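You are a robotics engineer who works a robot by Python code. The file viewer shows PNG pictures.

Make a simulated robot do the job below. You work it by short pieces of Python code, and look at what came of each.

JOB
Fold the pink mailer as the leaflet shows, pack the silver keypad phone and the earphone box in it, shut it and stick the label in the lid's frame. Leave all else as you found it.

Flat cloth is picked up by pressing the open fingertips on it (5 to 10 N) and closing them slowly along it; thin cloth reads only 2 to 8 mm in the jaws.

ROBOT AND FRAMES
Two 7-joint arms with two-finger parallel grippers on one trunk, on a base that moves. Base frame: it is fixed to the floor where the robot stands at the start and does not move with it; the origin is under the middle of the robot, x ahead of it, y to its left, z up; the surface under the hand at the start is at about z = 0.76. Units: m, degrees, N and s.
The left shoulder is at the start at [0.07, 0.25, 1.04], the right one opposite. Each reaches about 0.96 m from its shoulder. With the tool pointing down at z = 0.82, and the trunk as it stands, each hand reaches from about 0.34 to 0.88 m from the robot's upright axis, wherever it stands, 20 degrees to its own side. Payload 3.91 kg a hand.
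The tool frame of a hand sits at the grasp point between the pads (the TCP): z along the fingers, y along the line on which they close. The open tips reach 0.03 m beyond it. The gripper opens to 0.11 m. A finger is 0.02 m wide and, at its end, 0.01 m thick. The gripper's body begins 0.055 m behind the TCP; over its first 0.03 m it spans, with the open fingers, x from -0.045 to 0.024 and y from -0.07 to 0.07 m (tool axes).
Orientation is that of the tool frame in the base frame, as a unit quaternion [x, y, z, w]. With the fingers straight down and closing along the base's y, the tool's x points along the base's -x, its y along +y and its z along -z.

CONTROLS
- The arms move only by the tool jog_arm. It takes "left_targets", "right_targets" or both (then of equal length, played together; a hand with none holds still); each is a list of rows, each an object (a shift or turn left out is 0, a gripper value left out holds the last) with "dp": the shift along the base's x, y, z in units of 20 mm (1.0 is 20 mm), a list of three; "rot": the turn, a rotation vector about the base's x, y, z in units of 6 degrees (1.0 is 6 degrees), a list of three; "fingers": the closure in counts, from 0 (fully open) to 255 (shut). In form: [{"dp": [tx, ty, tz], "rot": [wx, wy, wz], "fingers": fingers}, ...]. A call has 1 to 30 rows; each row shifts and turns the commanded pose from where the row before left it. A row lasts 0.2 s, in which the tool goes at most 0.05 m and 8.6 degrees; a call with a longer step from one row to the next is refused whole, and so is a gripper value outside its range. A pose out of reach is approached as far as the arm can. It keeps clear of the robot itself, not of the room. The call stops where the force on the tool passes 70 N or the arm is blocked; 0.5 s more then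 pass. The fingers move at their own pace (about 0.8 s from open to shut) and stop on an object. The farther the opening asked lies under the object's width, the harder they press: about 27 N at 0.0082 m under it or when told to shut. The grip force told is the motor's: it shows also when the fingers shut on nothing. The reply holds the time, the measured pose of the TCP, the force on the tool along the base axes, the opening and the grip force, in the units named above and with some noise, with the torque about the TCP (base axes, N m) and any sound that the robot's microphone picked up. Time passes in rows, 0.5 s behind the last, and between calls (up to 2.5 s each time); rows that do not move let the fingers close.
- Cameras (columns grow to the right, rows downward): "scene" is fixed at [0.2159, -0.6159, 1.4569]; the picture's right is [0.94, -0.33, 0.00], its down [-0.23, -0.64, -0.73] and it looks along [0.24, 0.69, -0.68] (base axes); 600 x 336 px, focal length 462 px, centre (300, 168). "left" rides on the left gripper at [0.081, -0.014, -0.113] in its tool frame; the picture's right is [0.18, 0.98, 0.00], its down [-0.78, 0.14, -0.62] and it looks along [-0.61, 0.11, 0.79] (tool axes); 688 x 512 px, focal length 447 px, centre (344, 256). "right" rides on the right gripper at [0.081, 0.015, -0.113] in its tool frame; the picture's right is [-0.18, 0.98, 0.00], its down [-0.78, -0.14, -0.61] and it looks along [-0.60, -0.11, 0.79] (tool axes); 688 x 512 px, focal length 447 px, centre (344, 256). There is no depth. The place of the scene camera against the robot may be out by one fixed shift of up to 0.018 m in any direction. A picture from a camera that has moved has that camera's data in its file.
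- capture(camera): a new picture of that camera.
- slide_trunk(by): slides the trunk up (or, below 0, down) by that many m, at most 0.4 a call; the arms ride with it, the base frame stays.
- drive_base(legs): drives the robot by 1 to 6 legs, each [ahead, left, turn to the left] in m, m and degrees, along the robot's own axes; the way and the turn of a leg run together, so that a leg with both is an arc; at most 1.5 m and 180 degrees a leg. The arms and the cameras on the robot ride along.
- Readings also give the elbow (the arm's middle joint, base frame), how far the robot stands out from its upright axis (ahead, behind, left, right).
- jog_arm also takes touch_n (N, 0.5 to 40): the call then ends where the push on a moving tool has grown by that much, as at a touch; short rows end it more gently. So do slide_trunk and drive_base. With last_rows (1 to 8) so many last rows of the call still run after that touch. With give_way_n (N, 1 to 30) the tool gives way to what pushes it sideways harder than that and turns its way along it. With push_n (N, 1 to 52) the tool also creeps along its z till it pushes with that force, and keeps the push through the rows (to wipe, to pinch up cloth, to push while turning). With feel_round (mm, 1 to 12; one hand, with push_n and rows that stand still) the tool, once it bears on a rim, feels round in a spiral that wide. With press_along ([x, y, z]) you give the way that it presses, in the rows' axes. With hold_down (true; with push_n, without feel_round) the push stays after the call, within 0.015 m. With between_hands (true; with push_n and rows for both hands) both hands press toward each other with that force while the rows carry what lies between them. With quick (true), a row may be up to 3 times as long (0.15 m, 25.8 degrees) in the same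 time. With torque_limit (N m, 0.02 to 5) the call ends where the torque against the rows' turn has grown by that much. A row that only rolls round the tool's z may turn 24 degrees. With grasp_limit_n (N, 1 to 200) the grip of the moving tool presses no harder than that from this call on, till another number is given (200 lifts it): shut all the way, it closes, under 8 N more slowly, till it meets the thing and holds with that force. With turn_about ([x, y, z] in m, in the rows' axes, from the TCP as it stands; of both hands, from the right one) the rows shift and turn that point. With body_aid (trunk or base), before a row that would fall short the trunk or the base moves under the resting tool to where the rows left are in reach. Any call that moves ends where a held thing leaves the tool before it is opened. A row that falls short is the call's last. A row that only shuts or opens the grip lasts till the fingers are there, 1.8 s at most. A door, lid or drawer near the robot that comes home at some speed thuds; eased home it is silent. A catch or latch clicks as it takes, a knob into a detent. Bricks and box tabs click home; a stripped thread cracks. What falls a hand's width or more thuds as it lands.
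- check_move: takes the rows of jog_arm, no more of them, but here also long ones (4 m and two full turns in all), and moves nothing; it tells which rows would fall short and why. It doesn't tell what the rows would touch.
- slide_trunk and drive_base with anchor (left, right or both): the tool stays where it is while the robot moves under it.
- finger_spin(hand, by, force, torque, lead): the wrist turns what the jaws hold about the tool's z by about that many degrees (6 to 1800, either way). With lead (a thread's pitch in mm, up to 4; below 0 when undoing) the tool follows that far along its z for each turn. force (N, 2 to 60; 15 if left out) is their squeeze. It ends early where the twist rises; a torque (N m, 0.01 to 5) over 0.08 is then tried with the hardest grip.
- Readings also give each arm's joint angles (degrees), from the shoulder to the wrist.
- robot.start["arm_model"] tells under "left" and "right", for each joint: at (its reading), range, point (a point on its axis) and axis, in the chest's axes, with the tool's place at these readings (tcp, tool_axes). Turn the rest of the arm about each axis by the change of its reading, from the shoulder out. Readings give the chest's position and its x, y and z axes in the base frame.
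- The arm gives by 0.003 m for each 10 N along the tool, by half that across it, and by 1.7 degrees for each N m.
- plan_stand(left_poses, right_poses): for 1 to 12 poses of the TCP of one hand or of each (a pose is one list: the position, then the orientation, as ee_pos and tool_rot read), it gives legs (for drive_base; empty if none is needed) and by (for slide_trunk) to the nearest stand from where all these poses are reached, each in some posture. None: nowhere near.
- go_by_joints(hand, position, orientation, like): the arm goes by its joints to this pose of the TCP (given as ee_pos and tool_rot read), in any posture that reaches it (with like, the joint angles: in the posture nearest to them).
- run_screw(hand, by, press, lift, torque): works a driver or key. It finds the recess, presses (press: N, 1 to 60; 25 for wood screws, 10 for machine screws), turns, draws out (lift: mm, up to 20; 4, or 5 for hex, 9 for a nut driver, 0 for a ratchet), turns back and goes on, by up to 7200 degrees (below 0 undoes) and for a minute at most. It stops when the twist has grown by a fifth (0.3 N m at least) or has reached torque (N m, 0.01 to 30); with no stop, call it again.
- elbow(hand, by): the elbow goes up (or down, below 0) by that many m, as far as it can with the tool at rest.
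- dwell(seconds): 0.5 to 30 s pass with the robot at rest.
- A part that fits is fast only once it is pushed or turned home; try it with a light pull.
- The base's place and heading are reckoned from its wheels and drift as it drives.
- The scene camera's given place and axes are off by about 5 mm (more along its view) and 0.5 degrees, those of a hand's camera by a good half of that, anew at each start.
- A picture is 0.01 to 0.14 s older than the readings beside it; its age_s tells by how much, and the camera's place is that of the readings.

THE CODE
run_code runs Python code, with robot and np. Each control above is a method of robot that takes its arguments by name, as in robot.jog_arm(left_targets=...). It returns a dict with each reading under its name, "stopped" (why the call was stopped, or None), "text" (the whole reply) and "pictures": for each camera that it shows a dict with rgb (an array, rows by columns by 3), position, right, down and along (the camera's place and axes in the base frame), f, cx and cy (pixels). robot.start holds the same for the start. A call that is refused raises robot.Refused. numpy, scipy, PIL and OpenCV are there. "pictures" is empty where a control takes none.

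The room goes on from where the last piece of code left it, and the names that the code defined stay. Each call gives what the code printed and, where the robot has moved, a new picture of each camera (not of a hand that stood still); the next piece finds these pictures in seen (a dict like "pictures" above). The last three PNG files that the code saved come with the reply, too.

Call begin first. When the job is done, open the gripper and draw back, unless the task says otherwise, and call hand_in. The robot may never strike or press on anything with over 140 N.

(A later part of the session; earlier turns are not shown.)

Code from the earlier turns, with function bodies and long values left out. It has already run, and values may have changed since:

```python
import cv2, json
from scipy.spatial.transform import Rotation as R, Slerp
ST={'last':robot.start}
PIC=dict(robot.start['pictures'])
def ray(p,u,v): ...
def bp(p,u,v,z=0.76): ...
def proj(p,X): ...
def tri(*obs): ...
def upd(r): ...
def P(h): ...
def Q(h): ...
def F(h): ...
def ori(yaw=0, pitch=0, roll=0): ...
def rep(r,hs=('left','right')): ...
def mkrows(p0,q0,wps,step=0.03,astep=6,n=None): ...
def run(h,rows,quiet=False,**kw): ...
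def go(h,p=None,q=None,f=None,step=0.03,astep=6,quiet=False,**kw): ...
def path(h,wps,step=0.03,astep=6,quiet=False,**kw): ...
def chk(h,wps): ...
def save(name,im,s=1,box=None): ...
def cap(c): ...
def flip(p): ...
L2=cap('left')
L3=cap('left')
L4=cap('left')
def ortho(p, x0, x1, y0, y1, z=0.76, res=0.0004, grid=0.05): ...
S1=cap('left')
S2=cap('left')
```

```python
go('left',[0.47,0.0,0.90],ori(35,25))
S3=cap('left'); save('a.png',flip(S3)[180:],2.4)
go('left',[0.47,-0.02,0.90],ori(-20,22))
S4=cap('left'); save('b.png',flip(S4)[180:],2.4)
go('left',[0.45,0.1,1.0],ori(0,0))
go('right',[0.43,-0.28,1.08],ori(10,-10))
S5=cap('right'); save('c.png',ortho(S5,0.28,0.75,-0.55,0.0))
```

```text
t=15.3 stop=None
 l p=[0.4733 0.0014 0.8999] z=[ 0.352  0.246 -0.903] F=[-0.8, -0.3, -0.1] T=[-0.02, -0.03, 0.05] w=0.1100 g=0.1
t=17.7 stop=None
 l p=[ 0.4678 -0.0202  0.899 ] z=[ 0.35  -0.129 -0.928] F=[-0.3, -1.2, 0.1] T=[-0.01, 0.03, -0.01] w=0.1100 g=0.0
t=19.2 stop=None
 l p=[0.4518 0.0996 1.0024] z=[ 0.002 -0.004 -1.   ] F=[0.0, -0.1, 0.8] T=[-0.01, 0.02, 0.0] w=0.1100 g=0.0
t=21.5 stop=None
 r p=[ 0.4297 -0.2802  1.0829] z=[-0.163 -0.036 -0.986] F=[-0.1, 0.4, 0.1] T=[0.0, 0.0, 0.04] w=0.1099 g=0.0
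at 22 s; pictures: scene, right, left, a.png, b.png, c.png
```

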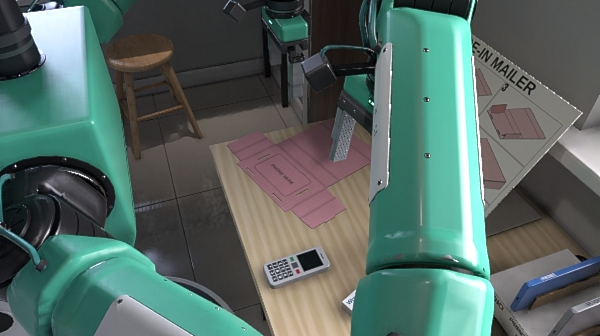

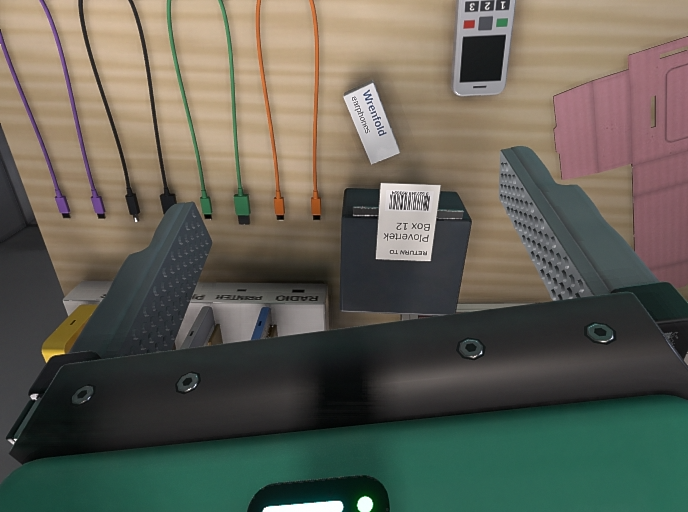

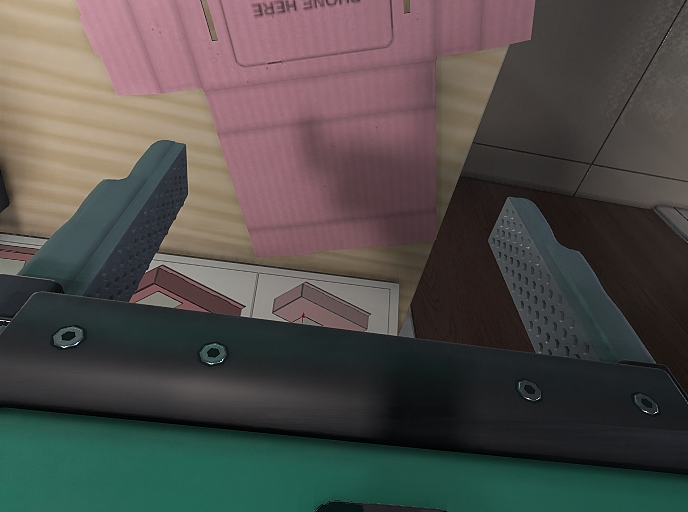

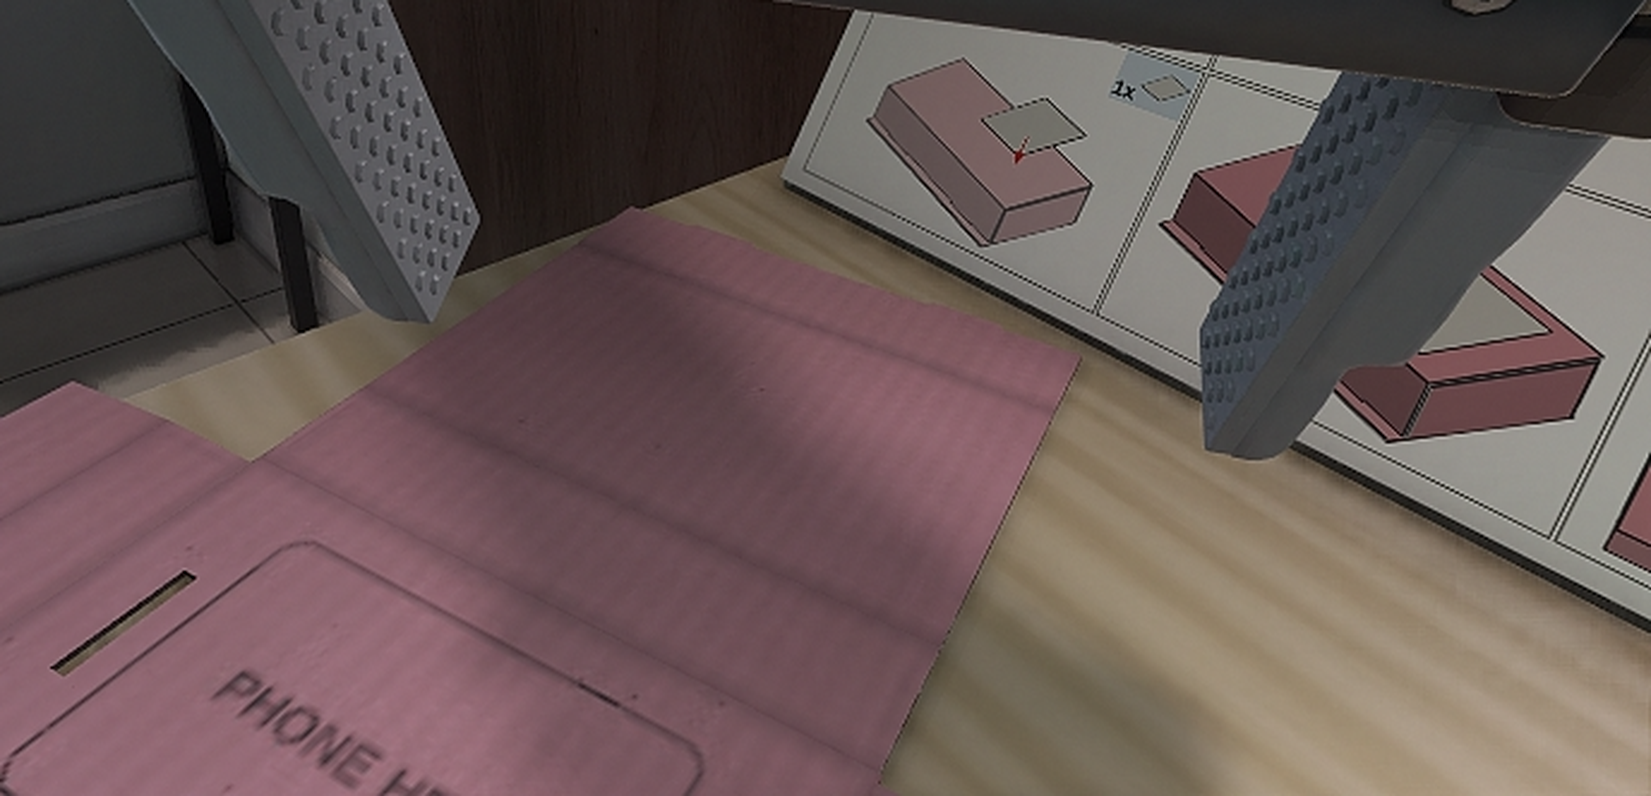

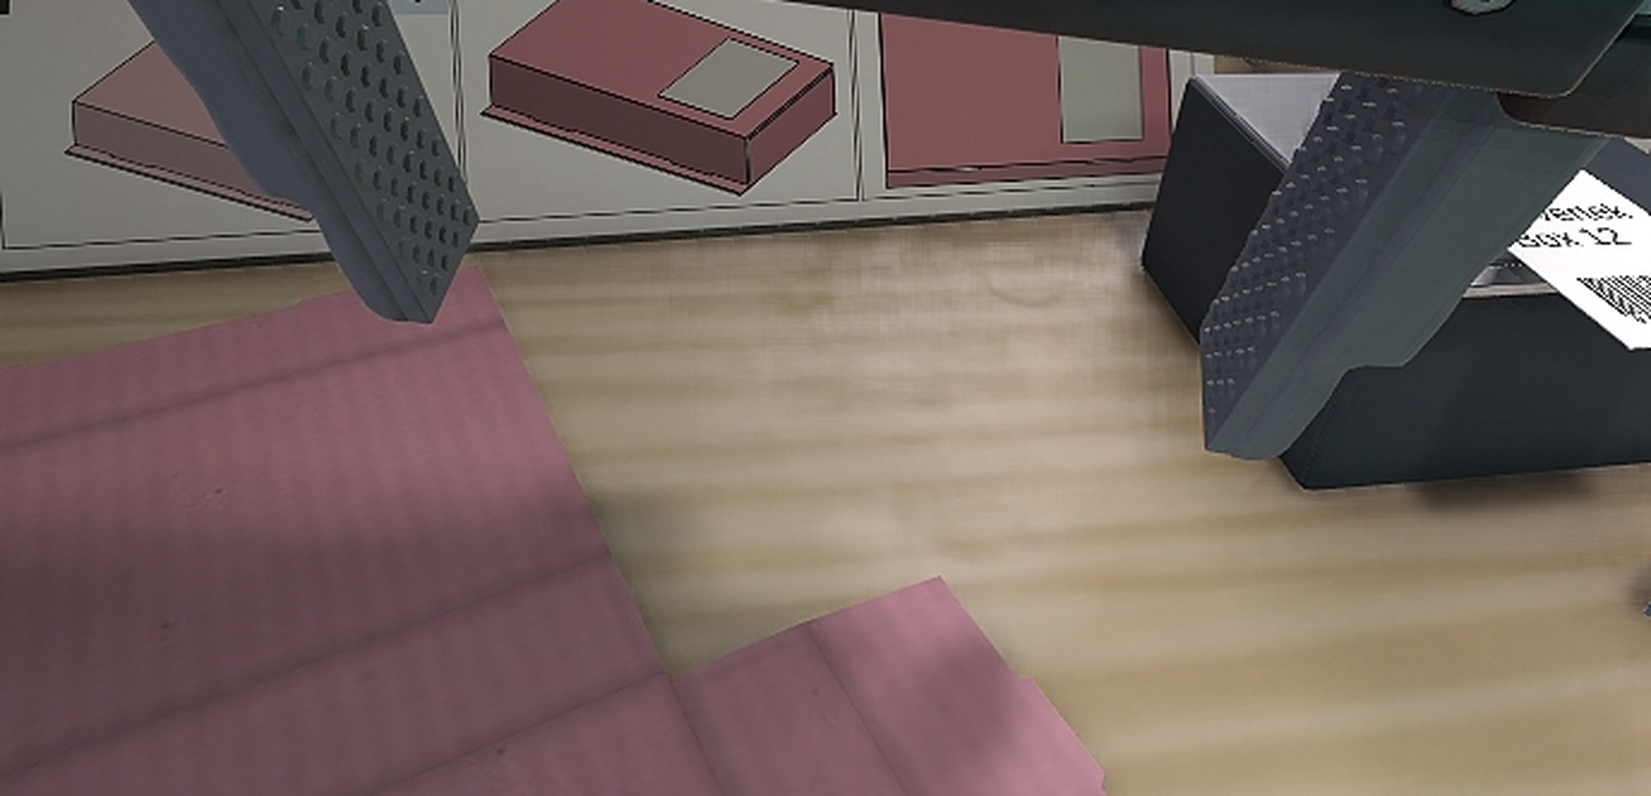

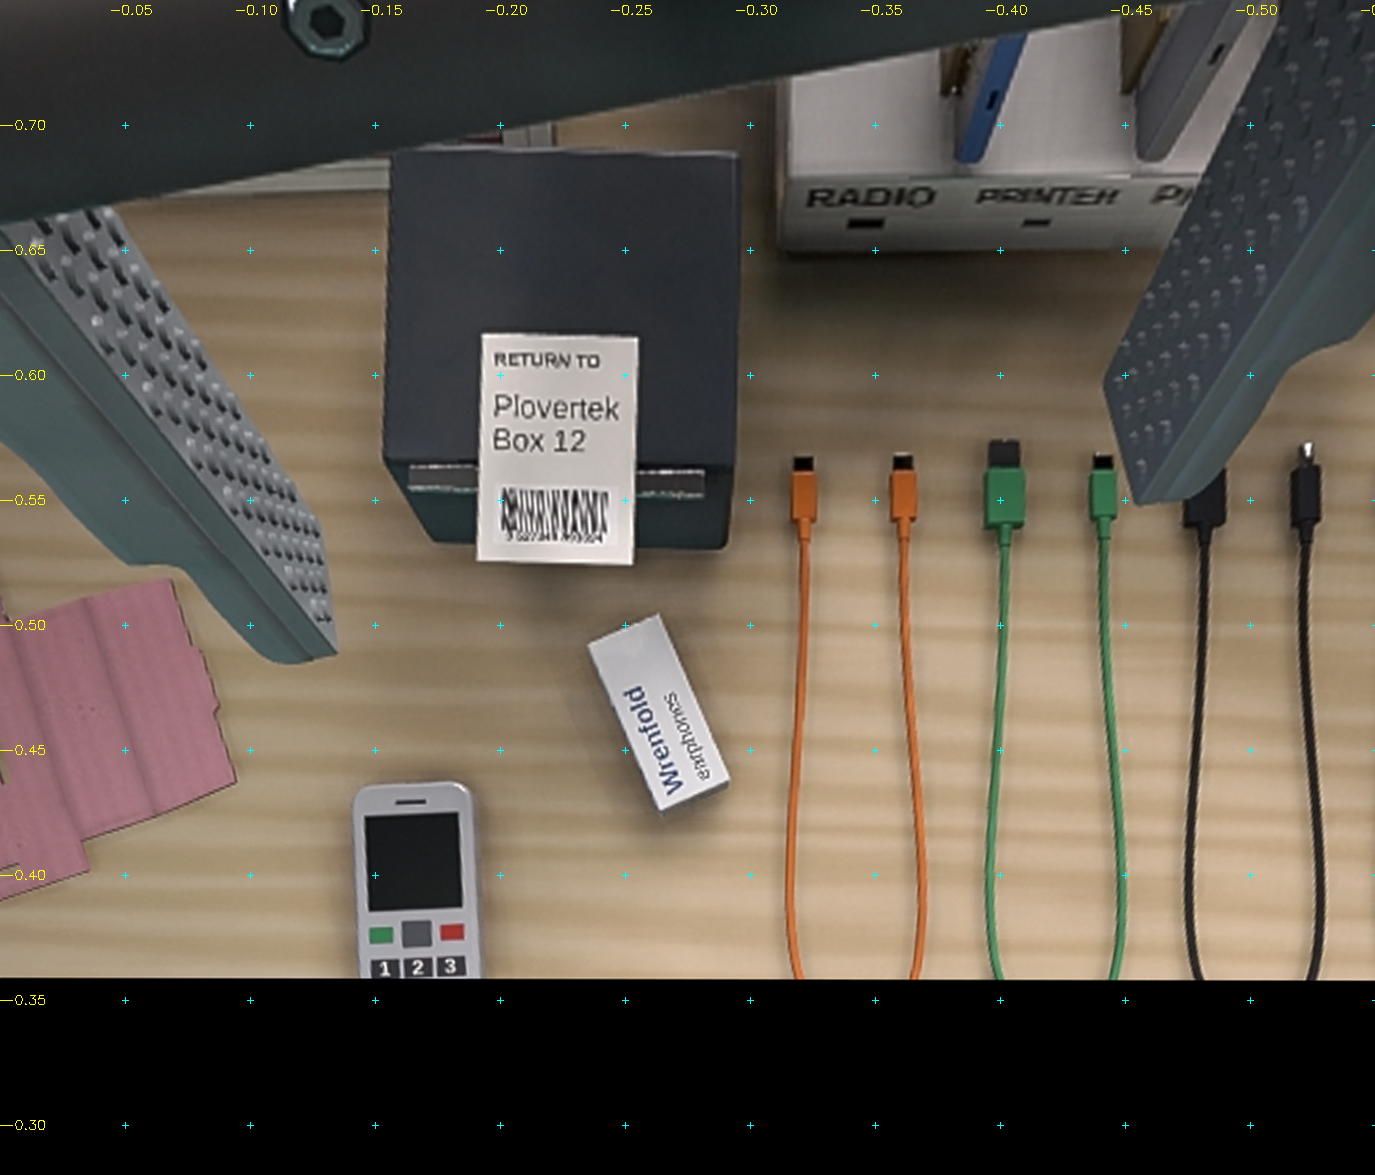

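```python
def O(p,c,r,x1,y1,res,z=0.76):
    u,v=proj(p,[x1-r*res,y1-c*res,z]); return (p,u,v)
def FL(p,c,r,top,s): return (p,688-c/s,512-(r/s+top))
o1=lambda c,r:O(S1,c,r,.72,.30,.0004); o2=lambda c,r:O(S2,c,r,.60,.28,.0003); o5=lambda c,r:O(S5,c,r,.75,0,.0004)
o3=lambda c,r:FL(S3,c,r,180,2.4); o4=lambda c,r:FL(S4,c,r,180,2.4)
L0=robot.start['pictures']['left']; o0=lambda c,r:FL(L0,c,r,150,2.5)
pts={'Lfar':[o1(169,740),o2(150,583),o3(72,382)],
'Rfar':[o4(940,575),o5(172,578),o0(1111,684)],
'Rnear':[o1(988,705),o2(1250,540),o5(237,782)],
'baseNR':[o1(838,794),o2(1050,658),o5(89,871)],
'lidR':[o1(628,138),o3(1081,357),o4(481,266),o0(775,197)],
'lidL':[o1(200,272),o3(636,207),o0(218,250)],
'baseFR':[o1(757,541),o2(942,319),o4(674,679),o0(836,707),o3(880,785)],
'baseFL':[o1(328,681),o2(364,505),o3(251,461),o0(62,817)],
'slotL':[o1(397,741),o2(455,587),o3(183,571)],
'slotR':[o1(729,633),o2(902,443),o0(753,866)],
}
for k,v in pts.items(): print(k,*tri(*v))
```

```text
Lfar [0.4228 0.2316 0.765 ] [array([ 0.8, -0.5]), array([-0.8, -1.7]), array([-2.5,  1.6])]
Rfar [ 0.5195 -0.0688  0.7616] [array([-1.9, -1.9]), array([0.5, 1.2]), array([0.8, 0. ])]
Rnear [ 0.4376 -0.0949  0.7604] [array([ 0.1, -0.3]), array([-0.2, -0.4]), array([-0. ,  0.5])]
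baseNR [ 0.4022 -0.0352  0.7595] [array([ 0.1, -0.3]), array([-0.1, -0.7]), array([-0.1,  0.7])]
lidR [0.6616 0.0496 0.7635] [array([ 0.3, -0.6]), array([-0.6, -0.1]), array([-0.2,  0.2]), array([0.3, 0.3])]
lidL [0.6068 0.219  0.7654] [array([ 0.6, -1.1]), array([0.6, 0.8]), array([-2.3,  0.8])]
baseFR [ 0.5028 -0.0025  0.7612] [array([ 0. , -0.4]), array([-0.1, -1.1]), array([0.2, 0.3]), array([-0. ,  1.4]), array([-0.3,  0.3])]
baseFL [0.4461 0.1686 0.7646] [array([ 0.6, -0.7]), array([-0.8, -1.5]), array([-0.8,  1. ]), array([-0.7,  1.9])]
slotL [0.4221 0.1416 0.7645] [array([ 0.9, -1. ]), array([-1. , -1.4]), array([-3.2,  2.2])]
slotR [0.4649 0.0095 0.7645] [array([ 0.2, -0.8]), array([-0.9, -0.9]), array([0.4, 2.8])]
at 22 s; pictures: none, as the robot has not moved
```

```python
def campose(h,target,dist,q,v=110,u=344):
    # TCP position so that the hand camera sees target at pixel (u,v)
    c=np.array([0.081,-0.014 if h=='left' else 0.015,-0.113]); s=1 if h=='left' else -1
    rt=np.array([0.18*s,0.98,0]); dn=np.array([-0.78,0.14*s,-0.62]); al=np.array([-0.61,0.11*s,0.79])
    d=al+dn*(v-256)/447+rt*(u-344)/447; d/=np.linalg.norm(d)
    return np.array(target)-q.apply(c+d*dist)
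go('right',[0.42,-0.33,1.0],ori(0,0))
C0=np.array([0.425,0.065,0.76])
CAL={'left':[],'right':[]}
for yaw,pit,rol,d in [(10,-10,0,.30),(-30,0,0,.30),(-70,0,0,.30),(-100,10,0,.30),(-50,-20,0,.38),(0,15,0,.27),(35,5,0,.30)]:
    q=ori(yaw,pit,rol); p=campose('left',C0,d,q)
    t=robot.check_move(left_targets=mkrows(P('left'),Q('left'),[(p,q)],n=1))['text']
    print(yaw,p,t[:200])
    if 'every row' in t and p[2]>0.86:
        go('left',p,q,quiet=True); robot.dwell(seconds=0.5); r=upd(robot.capture(camera='left')); CAL['left'].append((r['pictures']['left'],P('left'),Q('left')))
print(r['text'])
ims=[c[0]['rgb'][:300] for c in CAL['left']]
while len(ims)%2: ims.append(ims[0]*0)
save('a.png',np.vstack([np.hstack(ims[i:i+2]) for i in range(0,len(ims),2)]))
```

```text
t=22.8 stop=None
 r p=[ 0.4199 -0.3313  0.9983] z=[-0.002  0.01  -1.   ] F=[-0.4, -0.5, 0.0] T=[-0.01, 0.0, 0.01] w=0.1099 g=0.1
10 [0.4353 0.0625 0.9298] every row is in reach
-30 [0.4056 0.0713 0.9289] every row is in reach
-70 [0.4142 0.0823 0.9289] every row is in reach
-100 [0.4293 0.1139 0.9229] every row is in reach
-50 [0.4434 0.0289 1.0054] every row is in reach
0 [0.3791 0.0626 0.8934] every row is in reach
35 [0.3991 0.0417 0.9266] every row is in reach
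taken
at 40 s; pictures: scene, right, left, a.png
```

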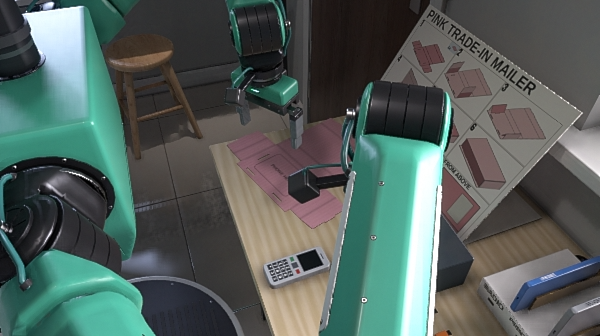

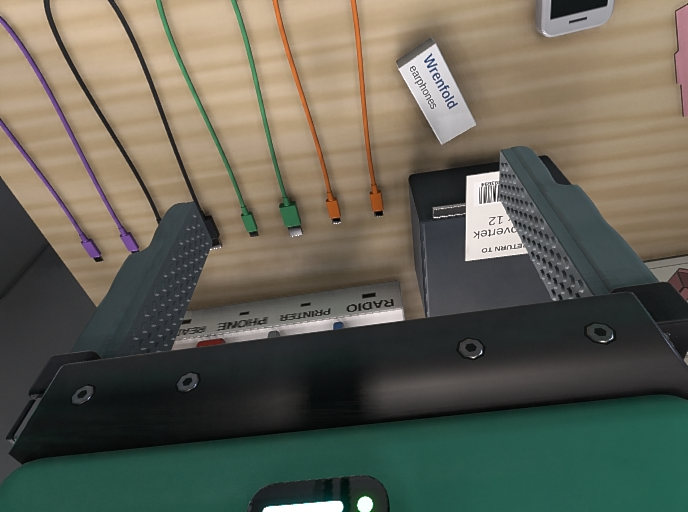

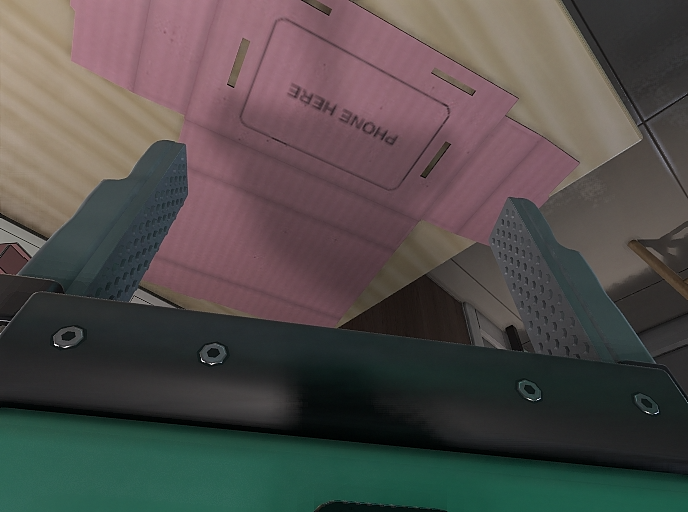

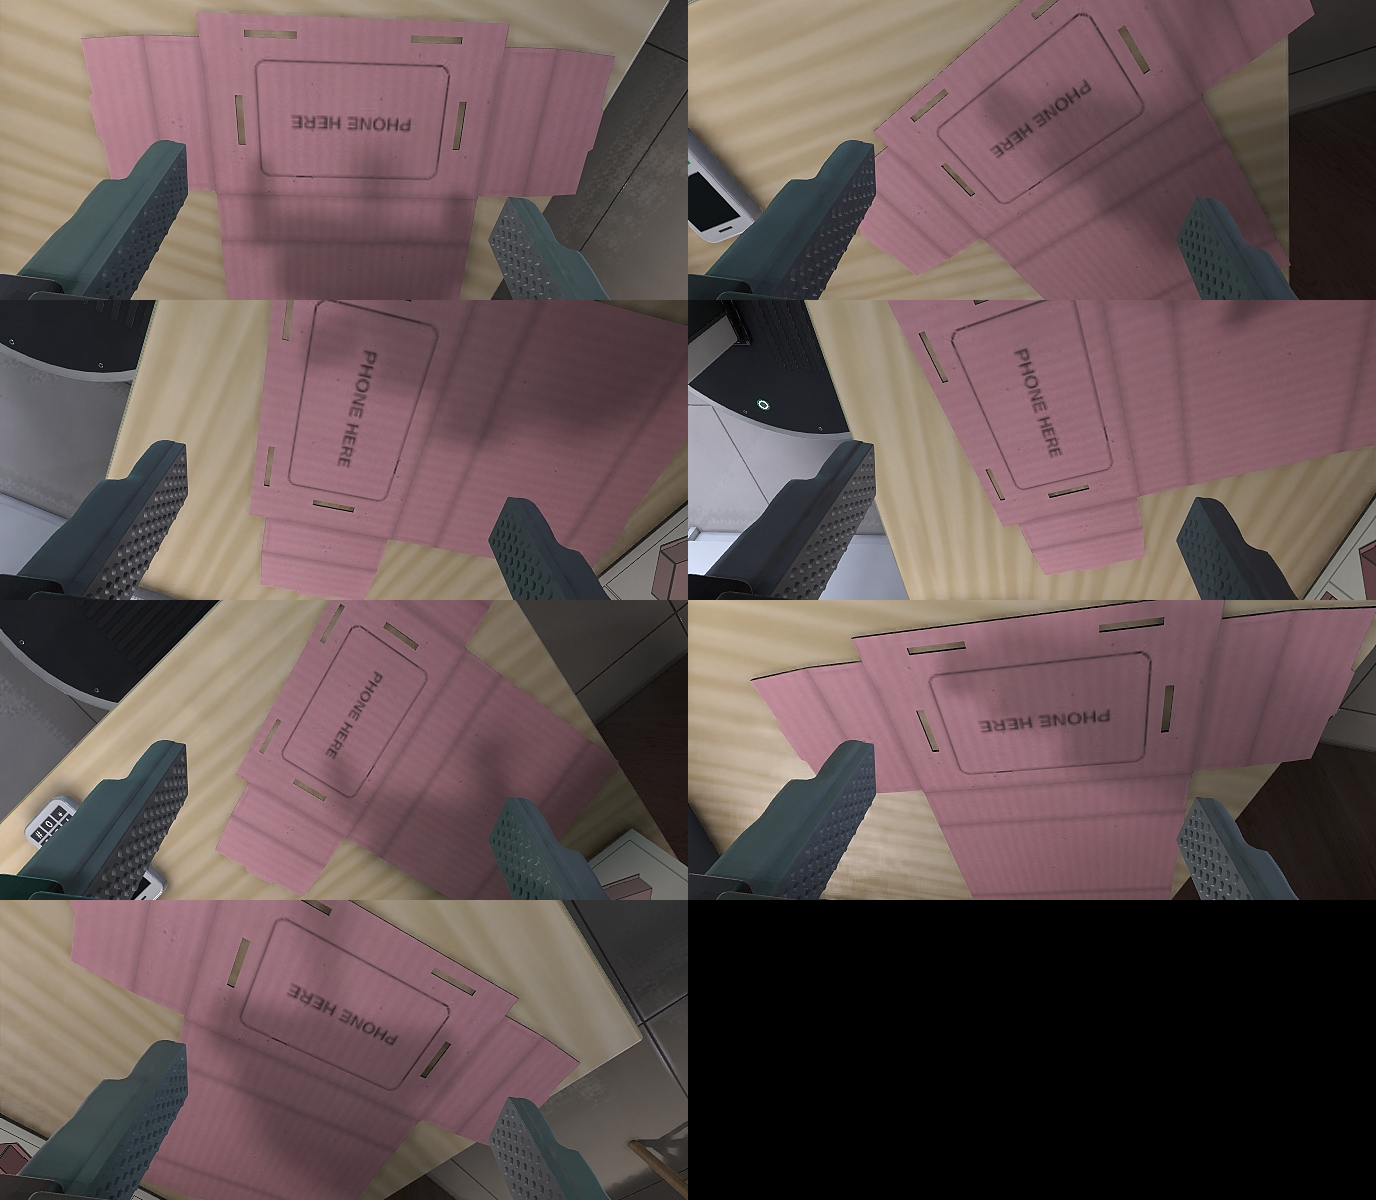

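```python
go('left',[0.42,0.33,1.0],ori(0,0))
for yaw,pit,rol,d in [(30,-10,0,.33),(0,0,0,.32),(70,0,0,.30),(110,10,0,.30),(70,-20,0,.38),(30,15,0,.28),(-15,5,0,.32)]:
    q=ori(yaw,pit,rol); p=campose('right',C0,d,q,v=130)
    t=robot.check_move(right_targets=mkrows(P('right'),Q('right'),[(p,q)],n=1))['text']
    print(yaw,p,t[:200])
    if 'every row' in t and p[2]>0.86:
        go('right',p,q,quiet=True); upd(robot.dwell(seconds=0.5)); r=upd(robot.capture(camera='right')); CAL['right'].append((r['pictures']['right'],P('right'),Q('right')))
SL=np.array([[0.4105,0.137,.762],[0.453,0.003,.762],[0.369,0.101,.762],[0.399,0.008,.762]])
def slots(p,guess=SL,tol=25):
    im=p['rgb'].astype(float)
    k=(im[...,0]-im[...,1])/(im.sum(-1)+30)*3 + 1.0*(im[...,2]-im[...,1])/(im.sum(-1)+30)*3
    k=cv2.resize(k,None,fx=4,fy=4,interpolation=cv2.INTER_CUBIC)
    m=(k<0.17).astype(np.uint8)
    n,lab,st,cen=cv2.connectedComponentsWithStats(m)
    out={}
    for j,g in enumerate(guess):
        uv=proj(p,g)
        for i in range(1,n):
            c=(cen[i]+0.5)/4
            if 60*16<st[i,4]<900*16 and np.linalg.norm(c-uv)<tol and st[i,1]>2:
                yy,xx=np.nonzero(lab==i)
                # centroid on the plane
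                d=np.array(p['along'])+np.outer(((xx+.5)/4-p['cx'])/p['f'],p['right'])+np.outer(((yy+.5)/4-p['cy'])/p['f'],p['down'])
                X=p['position']+d*((g[2]-p['position'][2])/d[:,2])[:,None]
                w=np.abs(d[:,2])**-3
                out[j]=proj(p,(X*w[:,None]).sum(0)/w.sum())
    return out
for h in CAL:
    for p,_,_ in CAL[h]:
        s=slots(p); print(h,{j:np.round(bp(p,*s[j],.762)[:2]*1000,1).tolist() for j in s})
```

```text
t=42.1 stop=None
 l p=[0.4218 0.3322 1.    ] z=[-0.01 -0.   -1.  ] F=[-0.8, -0.8, 1.2] T=[0.04, -0.02, 0.03] w=0.1100 g=0.2
30 [0.4141 0.0671 0.9567] every row is in reach
0 [0.3863 0.0716 0.943 ] every row is in reach
70 [0.4094 0.0375 0.9245] every row is in reach
110 [0.4403 0.0075 0.9166] right hand would fall short: row 1 (row 1: joint 7 at its end (1 is at the shoulder); short by 0.021 m and 20.0 degrees; another posture of the arm reaches the last pose; with body_aid the robot looks
70 [0.4232 0.0913 1.005 ] every row is in reach
30 [0.3705 0.0381 0.8949] every row is in reach
-15 [0.3741 0.0855 0.9389] every row is in reach
left {0: [409.7, 136.8], 1: [452.5, 3.6], 2: [368.9, 101.2], 3: [398.9, 8.4]}
left {0: [409.9, 135.0], 1: [453.0, 1.7], 3: [399.2, 6.5]}
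left {1: [453.1, 0.7], 3: [399.5, 5.8]}
left {1: [453.7, 0.3], 2: [368.6, 97.8], 3: [399.1, 4.7]}
left {0: [410.7, 134.8], 1: [453.9, 2.0], 2: [370.1, 99.0], 3: [400.1, 6.6]}
left {0: [409.2, 137.0], 1: [452.2, 3.2], 2: [368.0, 101.0], 3: [398.3, 7.9]}
left {0: [408.6, 134.8], 1: [451.3, 1.6], 2: [367.5, 98.9]}
right {0: [409.7, 131.8], 1: [452.3, 2.9], 2: [370.3, 97.3], 3: [399.9, 7.3]}
right {0: [410.2, 131.2], 1: [452.5, 1.5], 2: [370.3, 96.4], 3: [400.1, 5.9]}
right {0: [409.0, 131.7], 1: [451.6, 2.9], 2: [369.7, 97.2], 3: [399.1, 7.3]}
right {0: [408.4, 134.1], 1: [450.9, 4.7], 2: [369.3, 99.2], 3: [398.8, 9.2]}
right {0: [410.0, 130.8], 1: [453.1, 1.7], 2: [370.8, 96.2], 3: [400.7, 6.0]}
right {0: [410.0, 130.7], 1: [452.1, 1.1], 2: [370.4, 95.7], 3: [399.9, 5.6]}
at 59 s; pictures: scene, right, left
```

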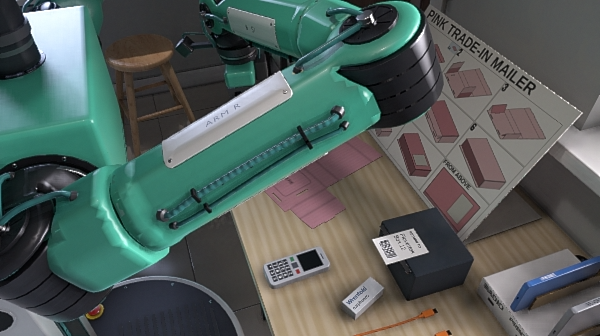

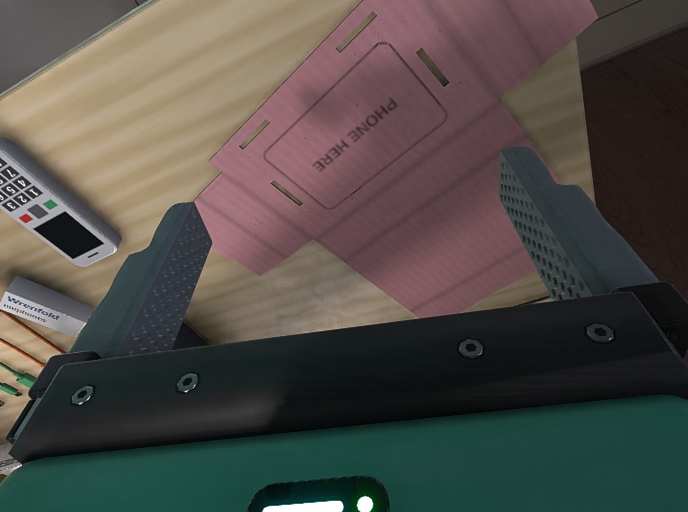

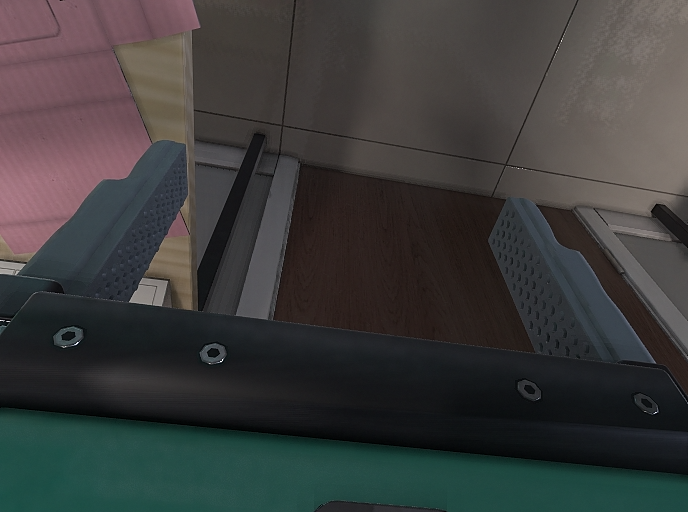

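```python
from scipy.optimize import least_squares
def corr(p,x):
    M=np.stack([p['right'],p['down'],p['along']],1); U,_,Vt=np.linalg.svd(M); M=U@Vt
    M2=M@R.from_rotvec(x[3:6]).as_matrix()
    q=dict(p); q['position']=p['position']+M@x[:3]; q['right'],q['down'],q['along']=M2.T
    if len(x)>6: q['f']=p['f']*(1+x[6])
    return q
OBS={h:[(p,slots(p)) for p,_,_ in CAL[h]] for h in CAL}
def res(x,zfix=None):
    out=[]; X=np.c_[x[14:22].reshape(4,2),np.full(4,x[22])]
    for k,h in enumerate(('left','right')):
        c=x[7*k:7*k+7]
        for p,s in OBS[h]:
            q=corr(p,c)
            for j in s: out+=list((proj(q,X[j])-s[j])/0.6)
        out+=list(c[:3]/0.003)+list(c[3:6]/0.006)+[c[6]/0.002]
    if zfix: out.append((x[22]-zfix)/0.0003)
    return np.array(out)
x0=np.r_[np.zeros(14),SL[:,:2].ravel(),.762]
so=least_squares(res,x0,x_scale=0.001); print(so.x[:7],so.x[7:14],so.x[14:],np.std(so.fun))
go('right',[0.45,-0.06,0.93],ori(0,0),255)
go('right',[0.57,-0.08,0.82],ori(0,0))
r=go('right',[0.57,-0.08,0.78],step=0.002,touch_n=3)
r=upd(robot.dwell(seconds=1)); rep(r)
```

```text
[-0.0019 -0.0054  0.0038 -0.0075 -0.0008  0.0019  0.0002] [ 0.0044 -0.0015 -0.0038 -0.0015 -0.0139  0.0033 -0.0001] [0.409  0.1328 0.451  0.0011 0.3685 0.0979 0.3978 0.0062 0.76  ] 1.2860109312402537
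t=60.9 stop=None
 r p=[ 0.4491 -0.0607  0.9342] z=[ 0.  0. -1.] F=[0.0, -0.1, 0.6] T=[0.0, -0.01, -0.03] w=0.0001 g=13.8
t=62.6 stop=None
 r p=[ 0.5686 -0.0793  0.8169] z=[-0.002 -0.002 -1.   ] F=[0.0, -0.7, -0.6] T=[-0.01, 0.03, 0.07] w=0.0001 g=13.5
t=66.2 stop=stopped in row 16 (right hand): the force on the tool changed by as much as was asked; the commanded pose now lies on the row's line, as far along as the tool got
 r p=[ 0.5707 -0.0787  0.7897] z=[ 0.  0. -1.] F=[-0.1, -0.2, 0.1] T=[-0.01, 0.0, 0.01] w=0.0001 g=13.4
t=67.2 stop=None
 l p=[0.4208 0.3324 0.9983] z=[-0.008 -0.    -1.   ] F=[-0.7, -0.7, -0.2] T=[0.0, -0.02, 0.02] w=0.1100 g=0.1
 r p=[ 0.5707 -0.0786  0.7898] z=[ 0.  0. -1.] F=[0.1, 0.9, 0.6] T=[-0.01, -0.01, -0.02] w=0.0001 g=13.2
at 67 s; pictures: scene, right
```

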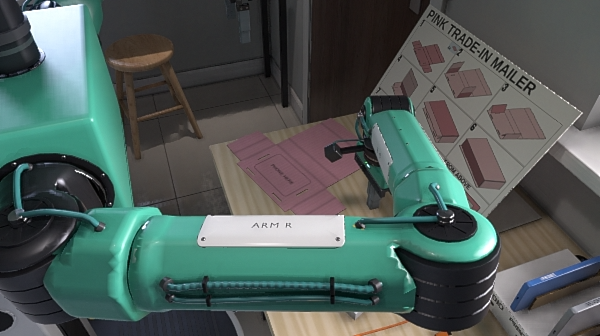

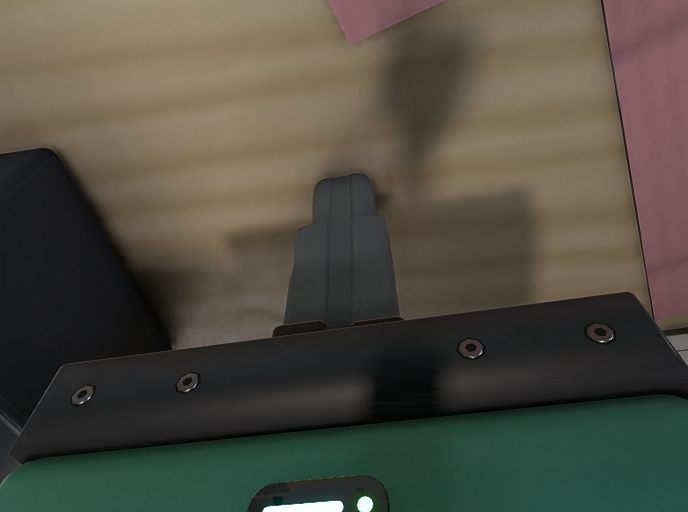

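```python
def dw(s=0.5): return upd(robot.dwell(seconds=s))
def jog(h,d=(0,0,0),rot=(0,0,0),n=1,f=None,quiet=True,**kw):
    row={'dp':[float(x)/0.02/n for x in d],'rot':[float(x)/6/n for x in rot]}
    if f is not None: row['fingers']=int(f)
    return run(h,[dict(row) for _ in range(n)],quiet,**kw)
for i in range(4):
    jog('right',(0,0,-0.0005)); r=dw(1); print(P('right'),F('right'))
    if F('right')[2]>6: break
jog('right',(0,0,0.03),n=2); print(P('right')); dw(); print(P('right')); dw(); print(P('right'))
print(ST['last']['text'])
```

```text
[ 0.5706 -0.0786  0.7896] [ 0.3 -0.2  1.9]
[ 0.5706 -0.0786  0.7896] [ 0.9 -0.5  1.8]
[ 0.5706 -0.0786  0.7896] [ 2.4 -1.5  5.3]
[ 0.5706 -0.0786  0.7896] [ 0.8 -1.2  4. ]
[ 0.5702 -0.0809  0.8193]
[ 0.5705 -0.081   0.8191]
[ 0.5705 -0.081   0.819 ]
t: 74.5
left_ee_pos: [0.4208, 0.3323, 0.9983]
left_tool_rot: [-0.003, 1.0, 0.0, -0.004]
left_contact_force: [0.6, 0.7, -0.7]
left_mean force: [-0.01, 0.17, 0.34]
left_torque: [-0.01, 0.04, 0.06]
left_width: 0.11
left_gripper_force: 0.1
left_joint angles: [126.3, 70.5, -104.8, 125.9, 111.2, -99.0, 55.7]
left_elbow: [0.1923, 0.6203, 1.1271]
right_ee_pos: [0.5705, -0.081, 0.819]
right_tool_rot: [0.0, 1.0, 0.0, 0.0]
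right_contact_force: [-0.2, 0.6, -0.2]
right_mean force: [-0.22, 0.08, -0.12]
right_torque: [0.01, 0.03, 0.0]
right_width: 0.0001
right_gripper_force: 13.4
right_joint angles: [97.8, 27.5, -104.6, 100.0, -85.0, 78.0, -108.9]
right_elbow: [0.4317, -0.4159, 1.085]
trunk travel left (down, up): [-0.476, 0.464]
robot x, y, heading: [-0.0005, -0.0019, 0.2]
stands out: [0.62, 0.29, 0.698, 0.491]
chest position: [0.0021, 0.0012, 1.0422]
chest axes: [[1.0, 0.0, -0.0035], [0.0, 1.0, -0.001], [0.0035, 0.001, 1.0]]
at 75 s; pictures: scene, right
```

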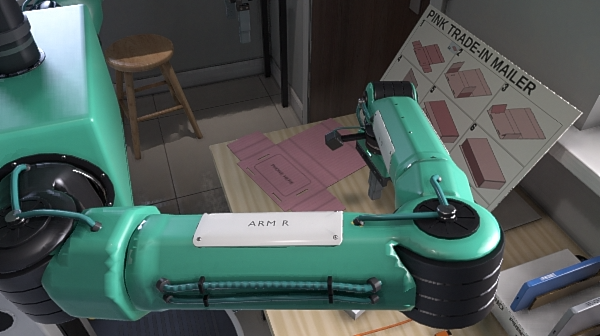

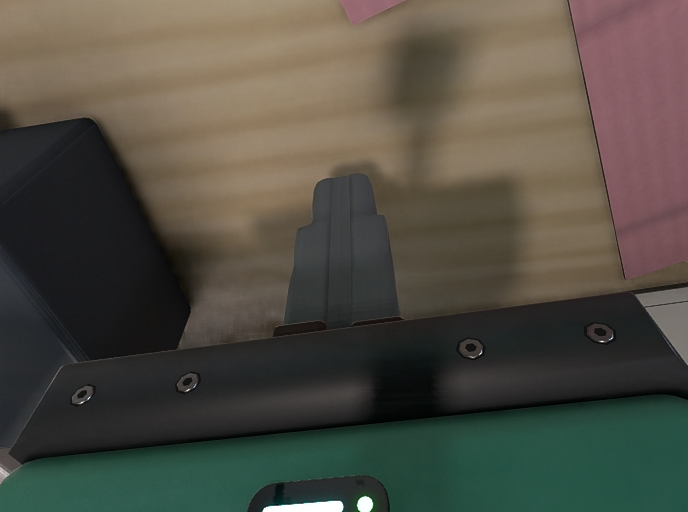

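```python
ZT=0.7596
so=least_squares(res,x0,x_scale=0.001,kwargs=dict(zfix=0.7612)); print(so.x[:7],so.x[7:14],so.x[14:],np.std(so.fun))
CC={'left':so.x[:7],'right':so.x[7:14]}
ims=[]
for h in CAL:
    p,pp,qq=CAL[h][1]
    im=cv2.resize(p['rgb'],None,fx=5,fy=5,interpolation=cv2.INTER_CUBIC)
    row=[]
    for sy in(-1,1):
        for pc,col in((p,(255,0,0)),(corr(p,CC[h]),(0,255,0))):
            for sx in (-1,1):
                uv=proj(pc,pp+qq.apply([sx*.01,sy*.055,.03])); print(h,sy,sx,uv)
                cv2.drawMarker(im,tuple(int(a) for a in uv*5),col,0,14,1)
    ims.append(np.hstack([im[120*5:270*5,110*5:240*5],im[120*5:270*5,460*5:590*5]]))
save('a.png',np.vstack(ims))
```

```text
[-0.002  -0.0042  0.0042 -0.0045 -0.0003  0.0023  0.0001] [ 0.0046 -0.0003 -0.0034  0.0015 -0.0146  0.0029 -0.0001] [0.409  0.1327 0.451  0.0014 0.3687 0.0979 0.3979 0.0065 0.7609] 1.2964171272788105
left -1 -1 [192.5061 186.5942]
left -1 1 [191.0869 135.5137]
left -1 -1 [194.1712 194.9415]
left -1 1 [192.6601 143.1521]
left 1 -1 [477.0632 230.9885]
left 1 1 [496.6953 187.0038]
left 1 -1 [485.7602 239.0696]
left 1 1 [506.5306 194.6322]
right -1 -1 [211.3737 237.997 ]
right -1 1 [191.6594 193.9196]
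right -1 -1 [209.3976 240.1276]
right -1 1 [189.5165 197.3314]
right 1 -1 [499.3898 194.1123]
right 1 1 [501.1721 142.9003]
right 1 -1 [490.6908 196.0424]
right 1 1 [491.0376 145.9128]
at 75 s; pictures: a.png
```

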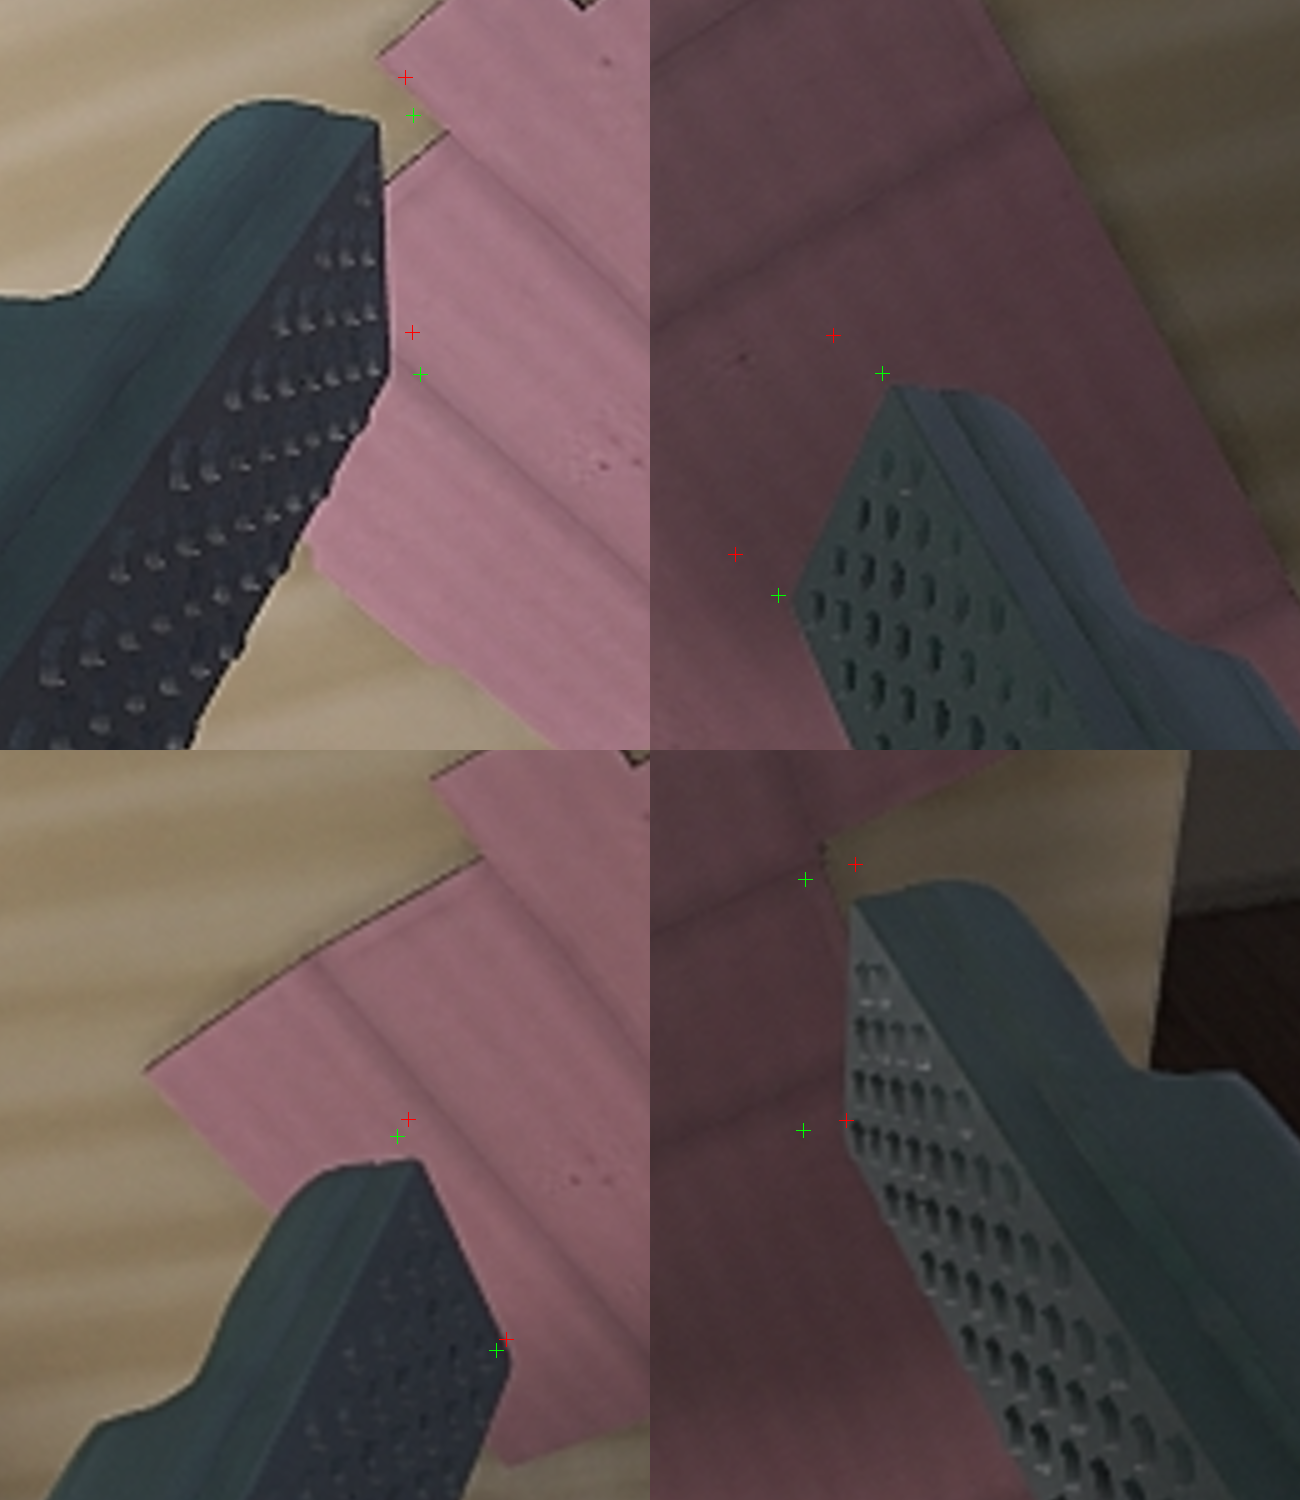

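```python
FO={'left':{(-1,1):(185.6,144.4),(-1,-1):(188,195),(1,1):(507.6,197),(1,-1):(488.4,239.6)},
    'right':{(-1,1):(194,202),(-1,-1):(212.2,243),(1,1):(500.6,150),(1,-1):(499.2,200)}}
def res2(x):
    out=list(res(x[:23],0.7612))
    for k,h in enumerate(('left','right')):
        p,pp,qq=CAL[h][1]; q=corr(p,x[7*k:7*k+7])
        for (sy,sx),uv in FO[h].items():
            out+=list((proj(q,pp+qq.apply([sx*x[23],sy*x[24],x[25]]))-uv)/0.8)
    out+=[(x[23]-.01)/.0005,(x[24]-.0555)/.001,(x[25]-.03)/.0005]
    return np.array(out)
s2=least_squares(res2,np.r_[so.x,.01,.055,.03],x_scale=0.001); x=s2.x
print(x[:7],x[7:14],x[14:],np.std(s2.fun)); print(s2.fun[-19:])
CC={'left':x[:7].copy(),'right':x[7:14].copy()}
def cap(c):
    r=robot.capture(camera=c); p=r['pictures'][c]
    if c in CC: p=corr(p,CC[c])
    PIC[c]=p; return p
X=x[14:22].reshape(4,2); d=X[0]-X[1]; d2=X[2]-X[3]
print(np.linalg.norm(d),np.linalg.norm(d2),np.degrees(np.arctan2(-d[0],d[1])),np.degrees(np.arctan2(-d2[0],d2[1])))
# blank frame: origin between the side slots; a = toward lid, b = to the left
BL={'o':np.r_[(X[0]+X[1])/2,ZT],'yaw':np.degrees(np.arctan2(-(d+d2)[0],(d+d2)[1]))}
def W(a,b,h=0): return BL['o']+R.from_euler('z',BL['yaw'],degrees=True).apply(np.stack(np.broadcast_arrays(a,b,h),-1).reshape(-1,3)/1000).reshape(np.broadcast(a,b,h).shape+(3,))
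def Bl(X): return R.from_euler('z',-BL['yaw'],degrees=True).apply(np.array(X)-BL['o'])*1000
def orthoB(p,a0=-70,a1=230,b0=-180,b1=180,h=1.6,res=0.25,grid=20):
    A,B=np.meshgrid(np.arange(a1,a0,-res),np.arange(b1,b0,-res),indexing='ij')
    uv=proj(p,W(A,B,h)).astype(np.float32)
    im=cv2.remap(np.ascontiguousarray(p['rgb']),uv[...,0]-0.5,uv[...,1]-0.5,cv2.INTER_CUBIC)
    for a in np.arange(np.ceil(a0/grid)*grid,a1,grid):
        r=int(round((a1-a)/res)); cv2.putText(im,'%d'%a,(2,r+4),0,0.45,(255,255,0),1)
        for b in np.arange(np.ceil(b0/grid)*grid,b1,grid): cv2.drawMarker(im,(int(round((b1-b)/res)),r),(0,255,255),0,6,1)
    for b in np.arange(np.ceil(b0/grid)*grid,b1,grid): cv2.putText(im,'%d'%b,(int(round((b1-b)/res))-12,14),0,0.45,(255,255,0),1)
    return im
print(BL)
save('a.png',orthoB(corr(CAL['left'][0][0],CC['left']),a1=120))
save('b.png',orthoB(corr(S1,CC['left'])))
```

```text
[-0.0007 -0.0045  0.0044 -0.0047 -0.0043 -0.0003 -0.0005] [ 0.0006 -0.0022 -0.0041 -0.0044 -0.0033  0.0069  0.    ] [0.4089 0.1327 0.451  0.0013 0.3685 0.0978 0.3979 0.0062 0.7604 0.0098 0.0561 0.0296] 1.395813346049824
[ 1.4593 -0.2602  0.9153 -0.273   0.6126  0.3727 -0.9551  1.2641 -2.5407  0.2739 -1.3017  0.679  -0.8758 -0.2819 -0.7224 -2.3902 -0.4905  0.6472 -0.7648]
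0.13803515573714856 0.09609928500956343 17.75322548102495 17.77393448233492
{'o': array([0.4299, 0.067 , 0.7596]), 'yaw': np.float64(17.761725384790612)}
at 75 s; pictures: a.png, b.png
```

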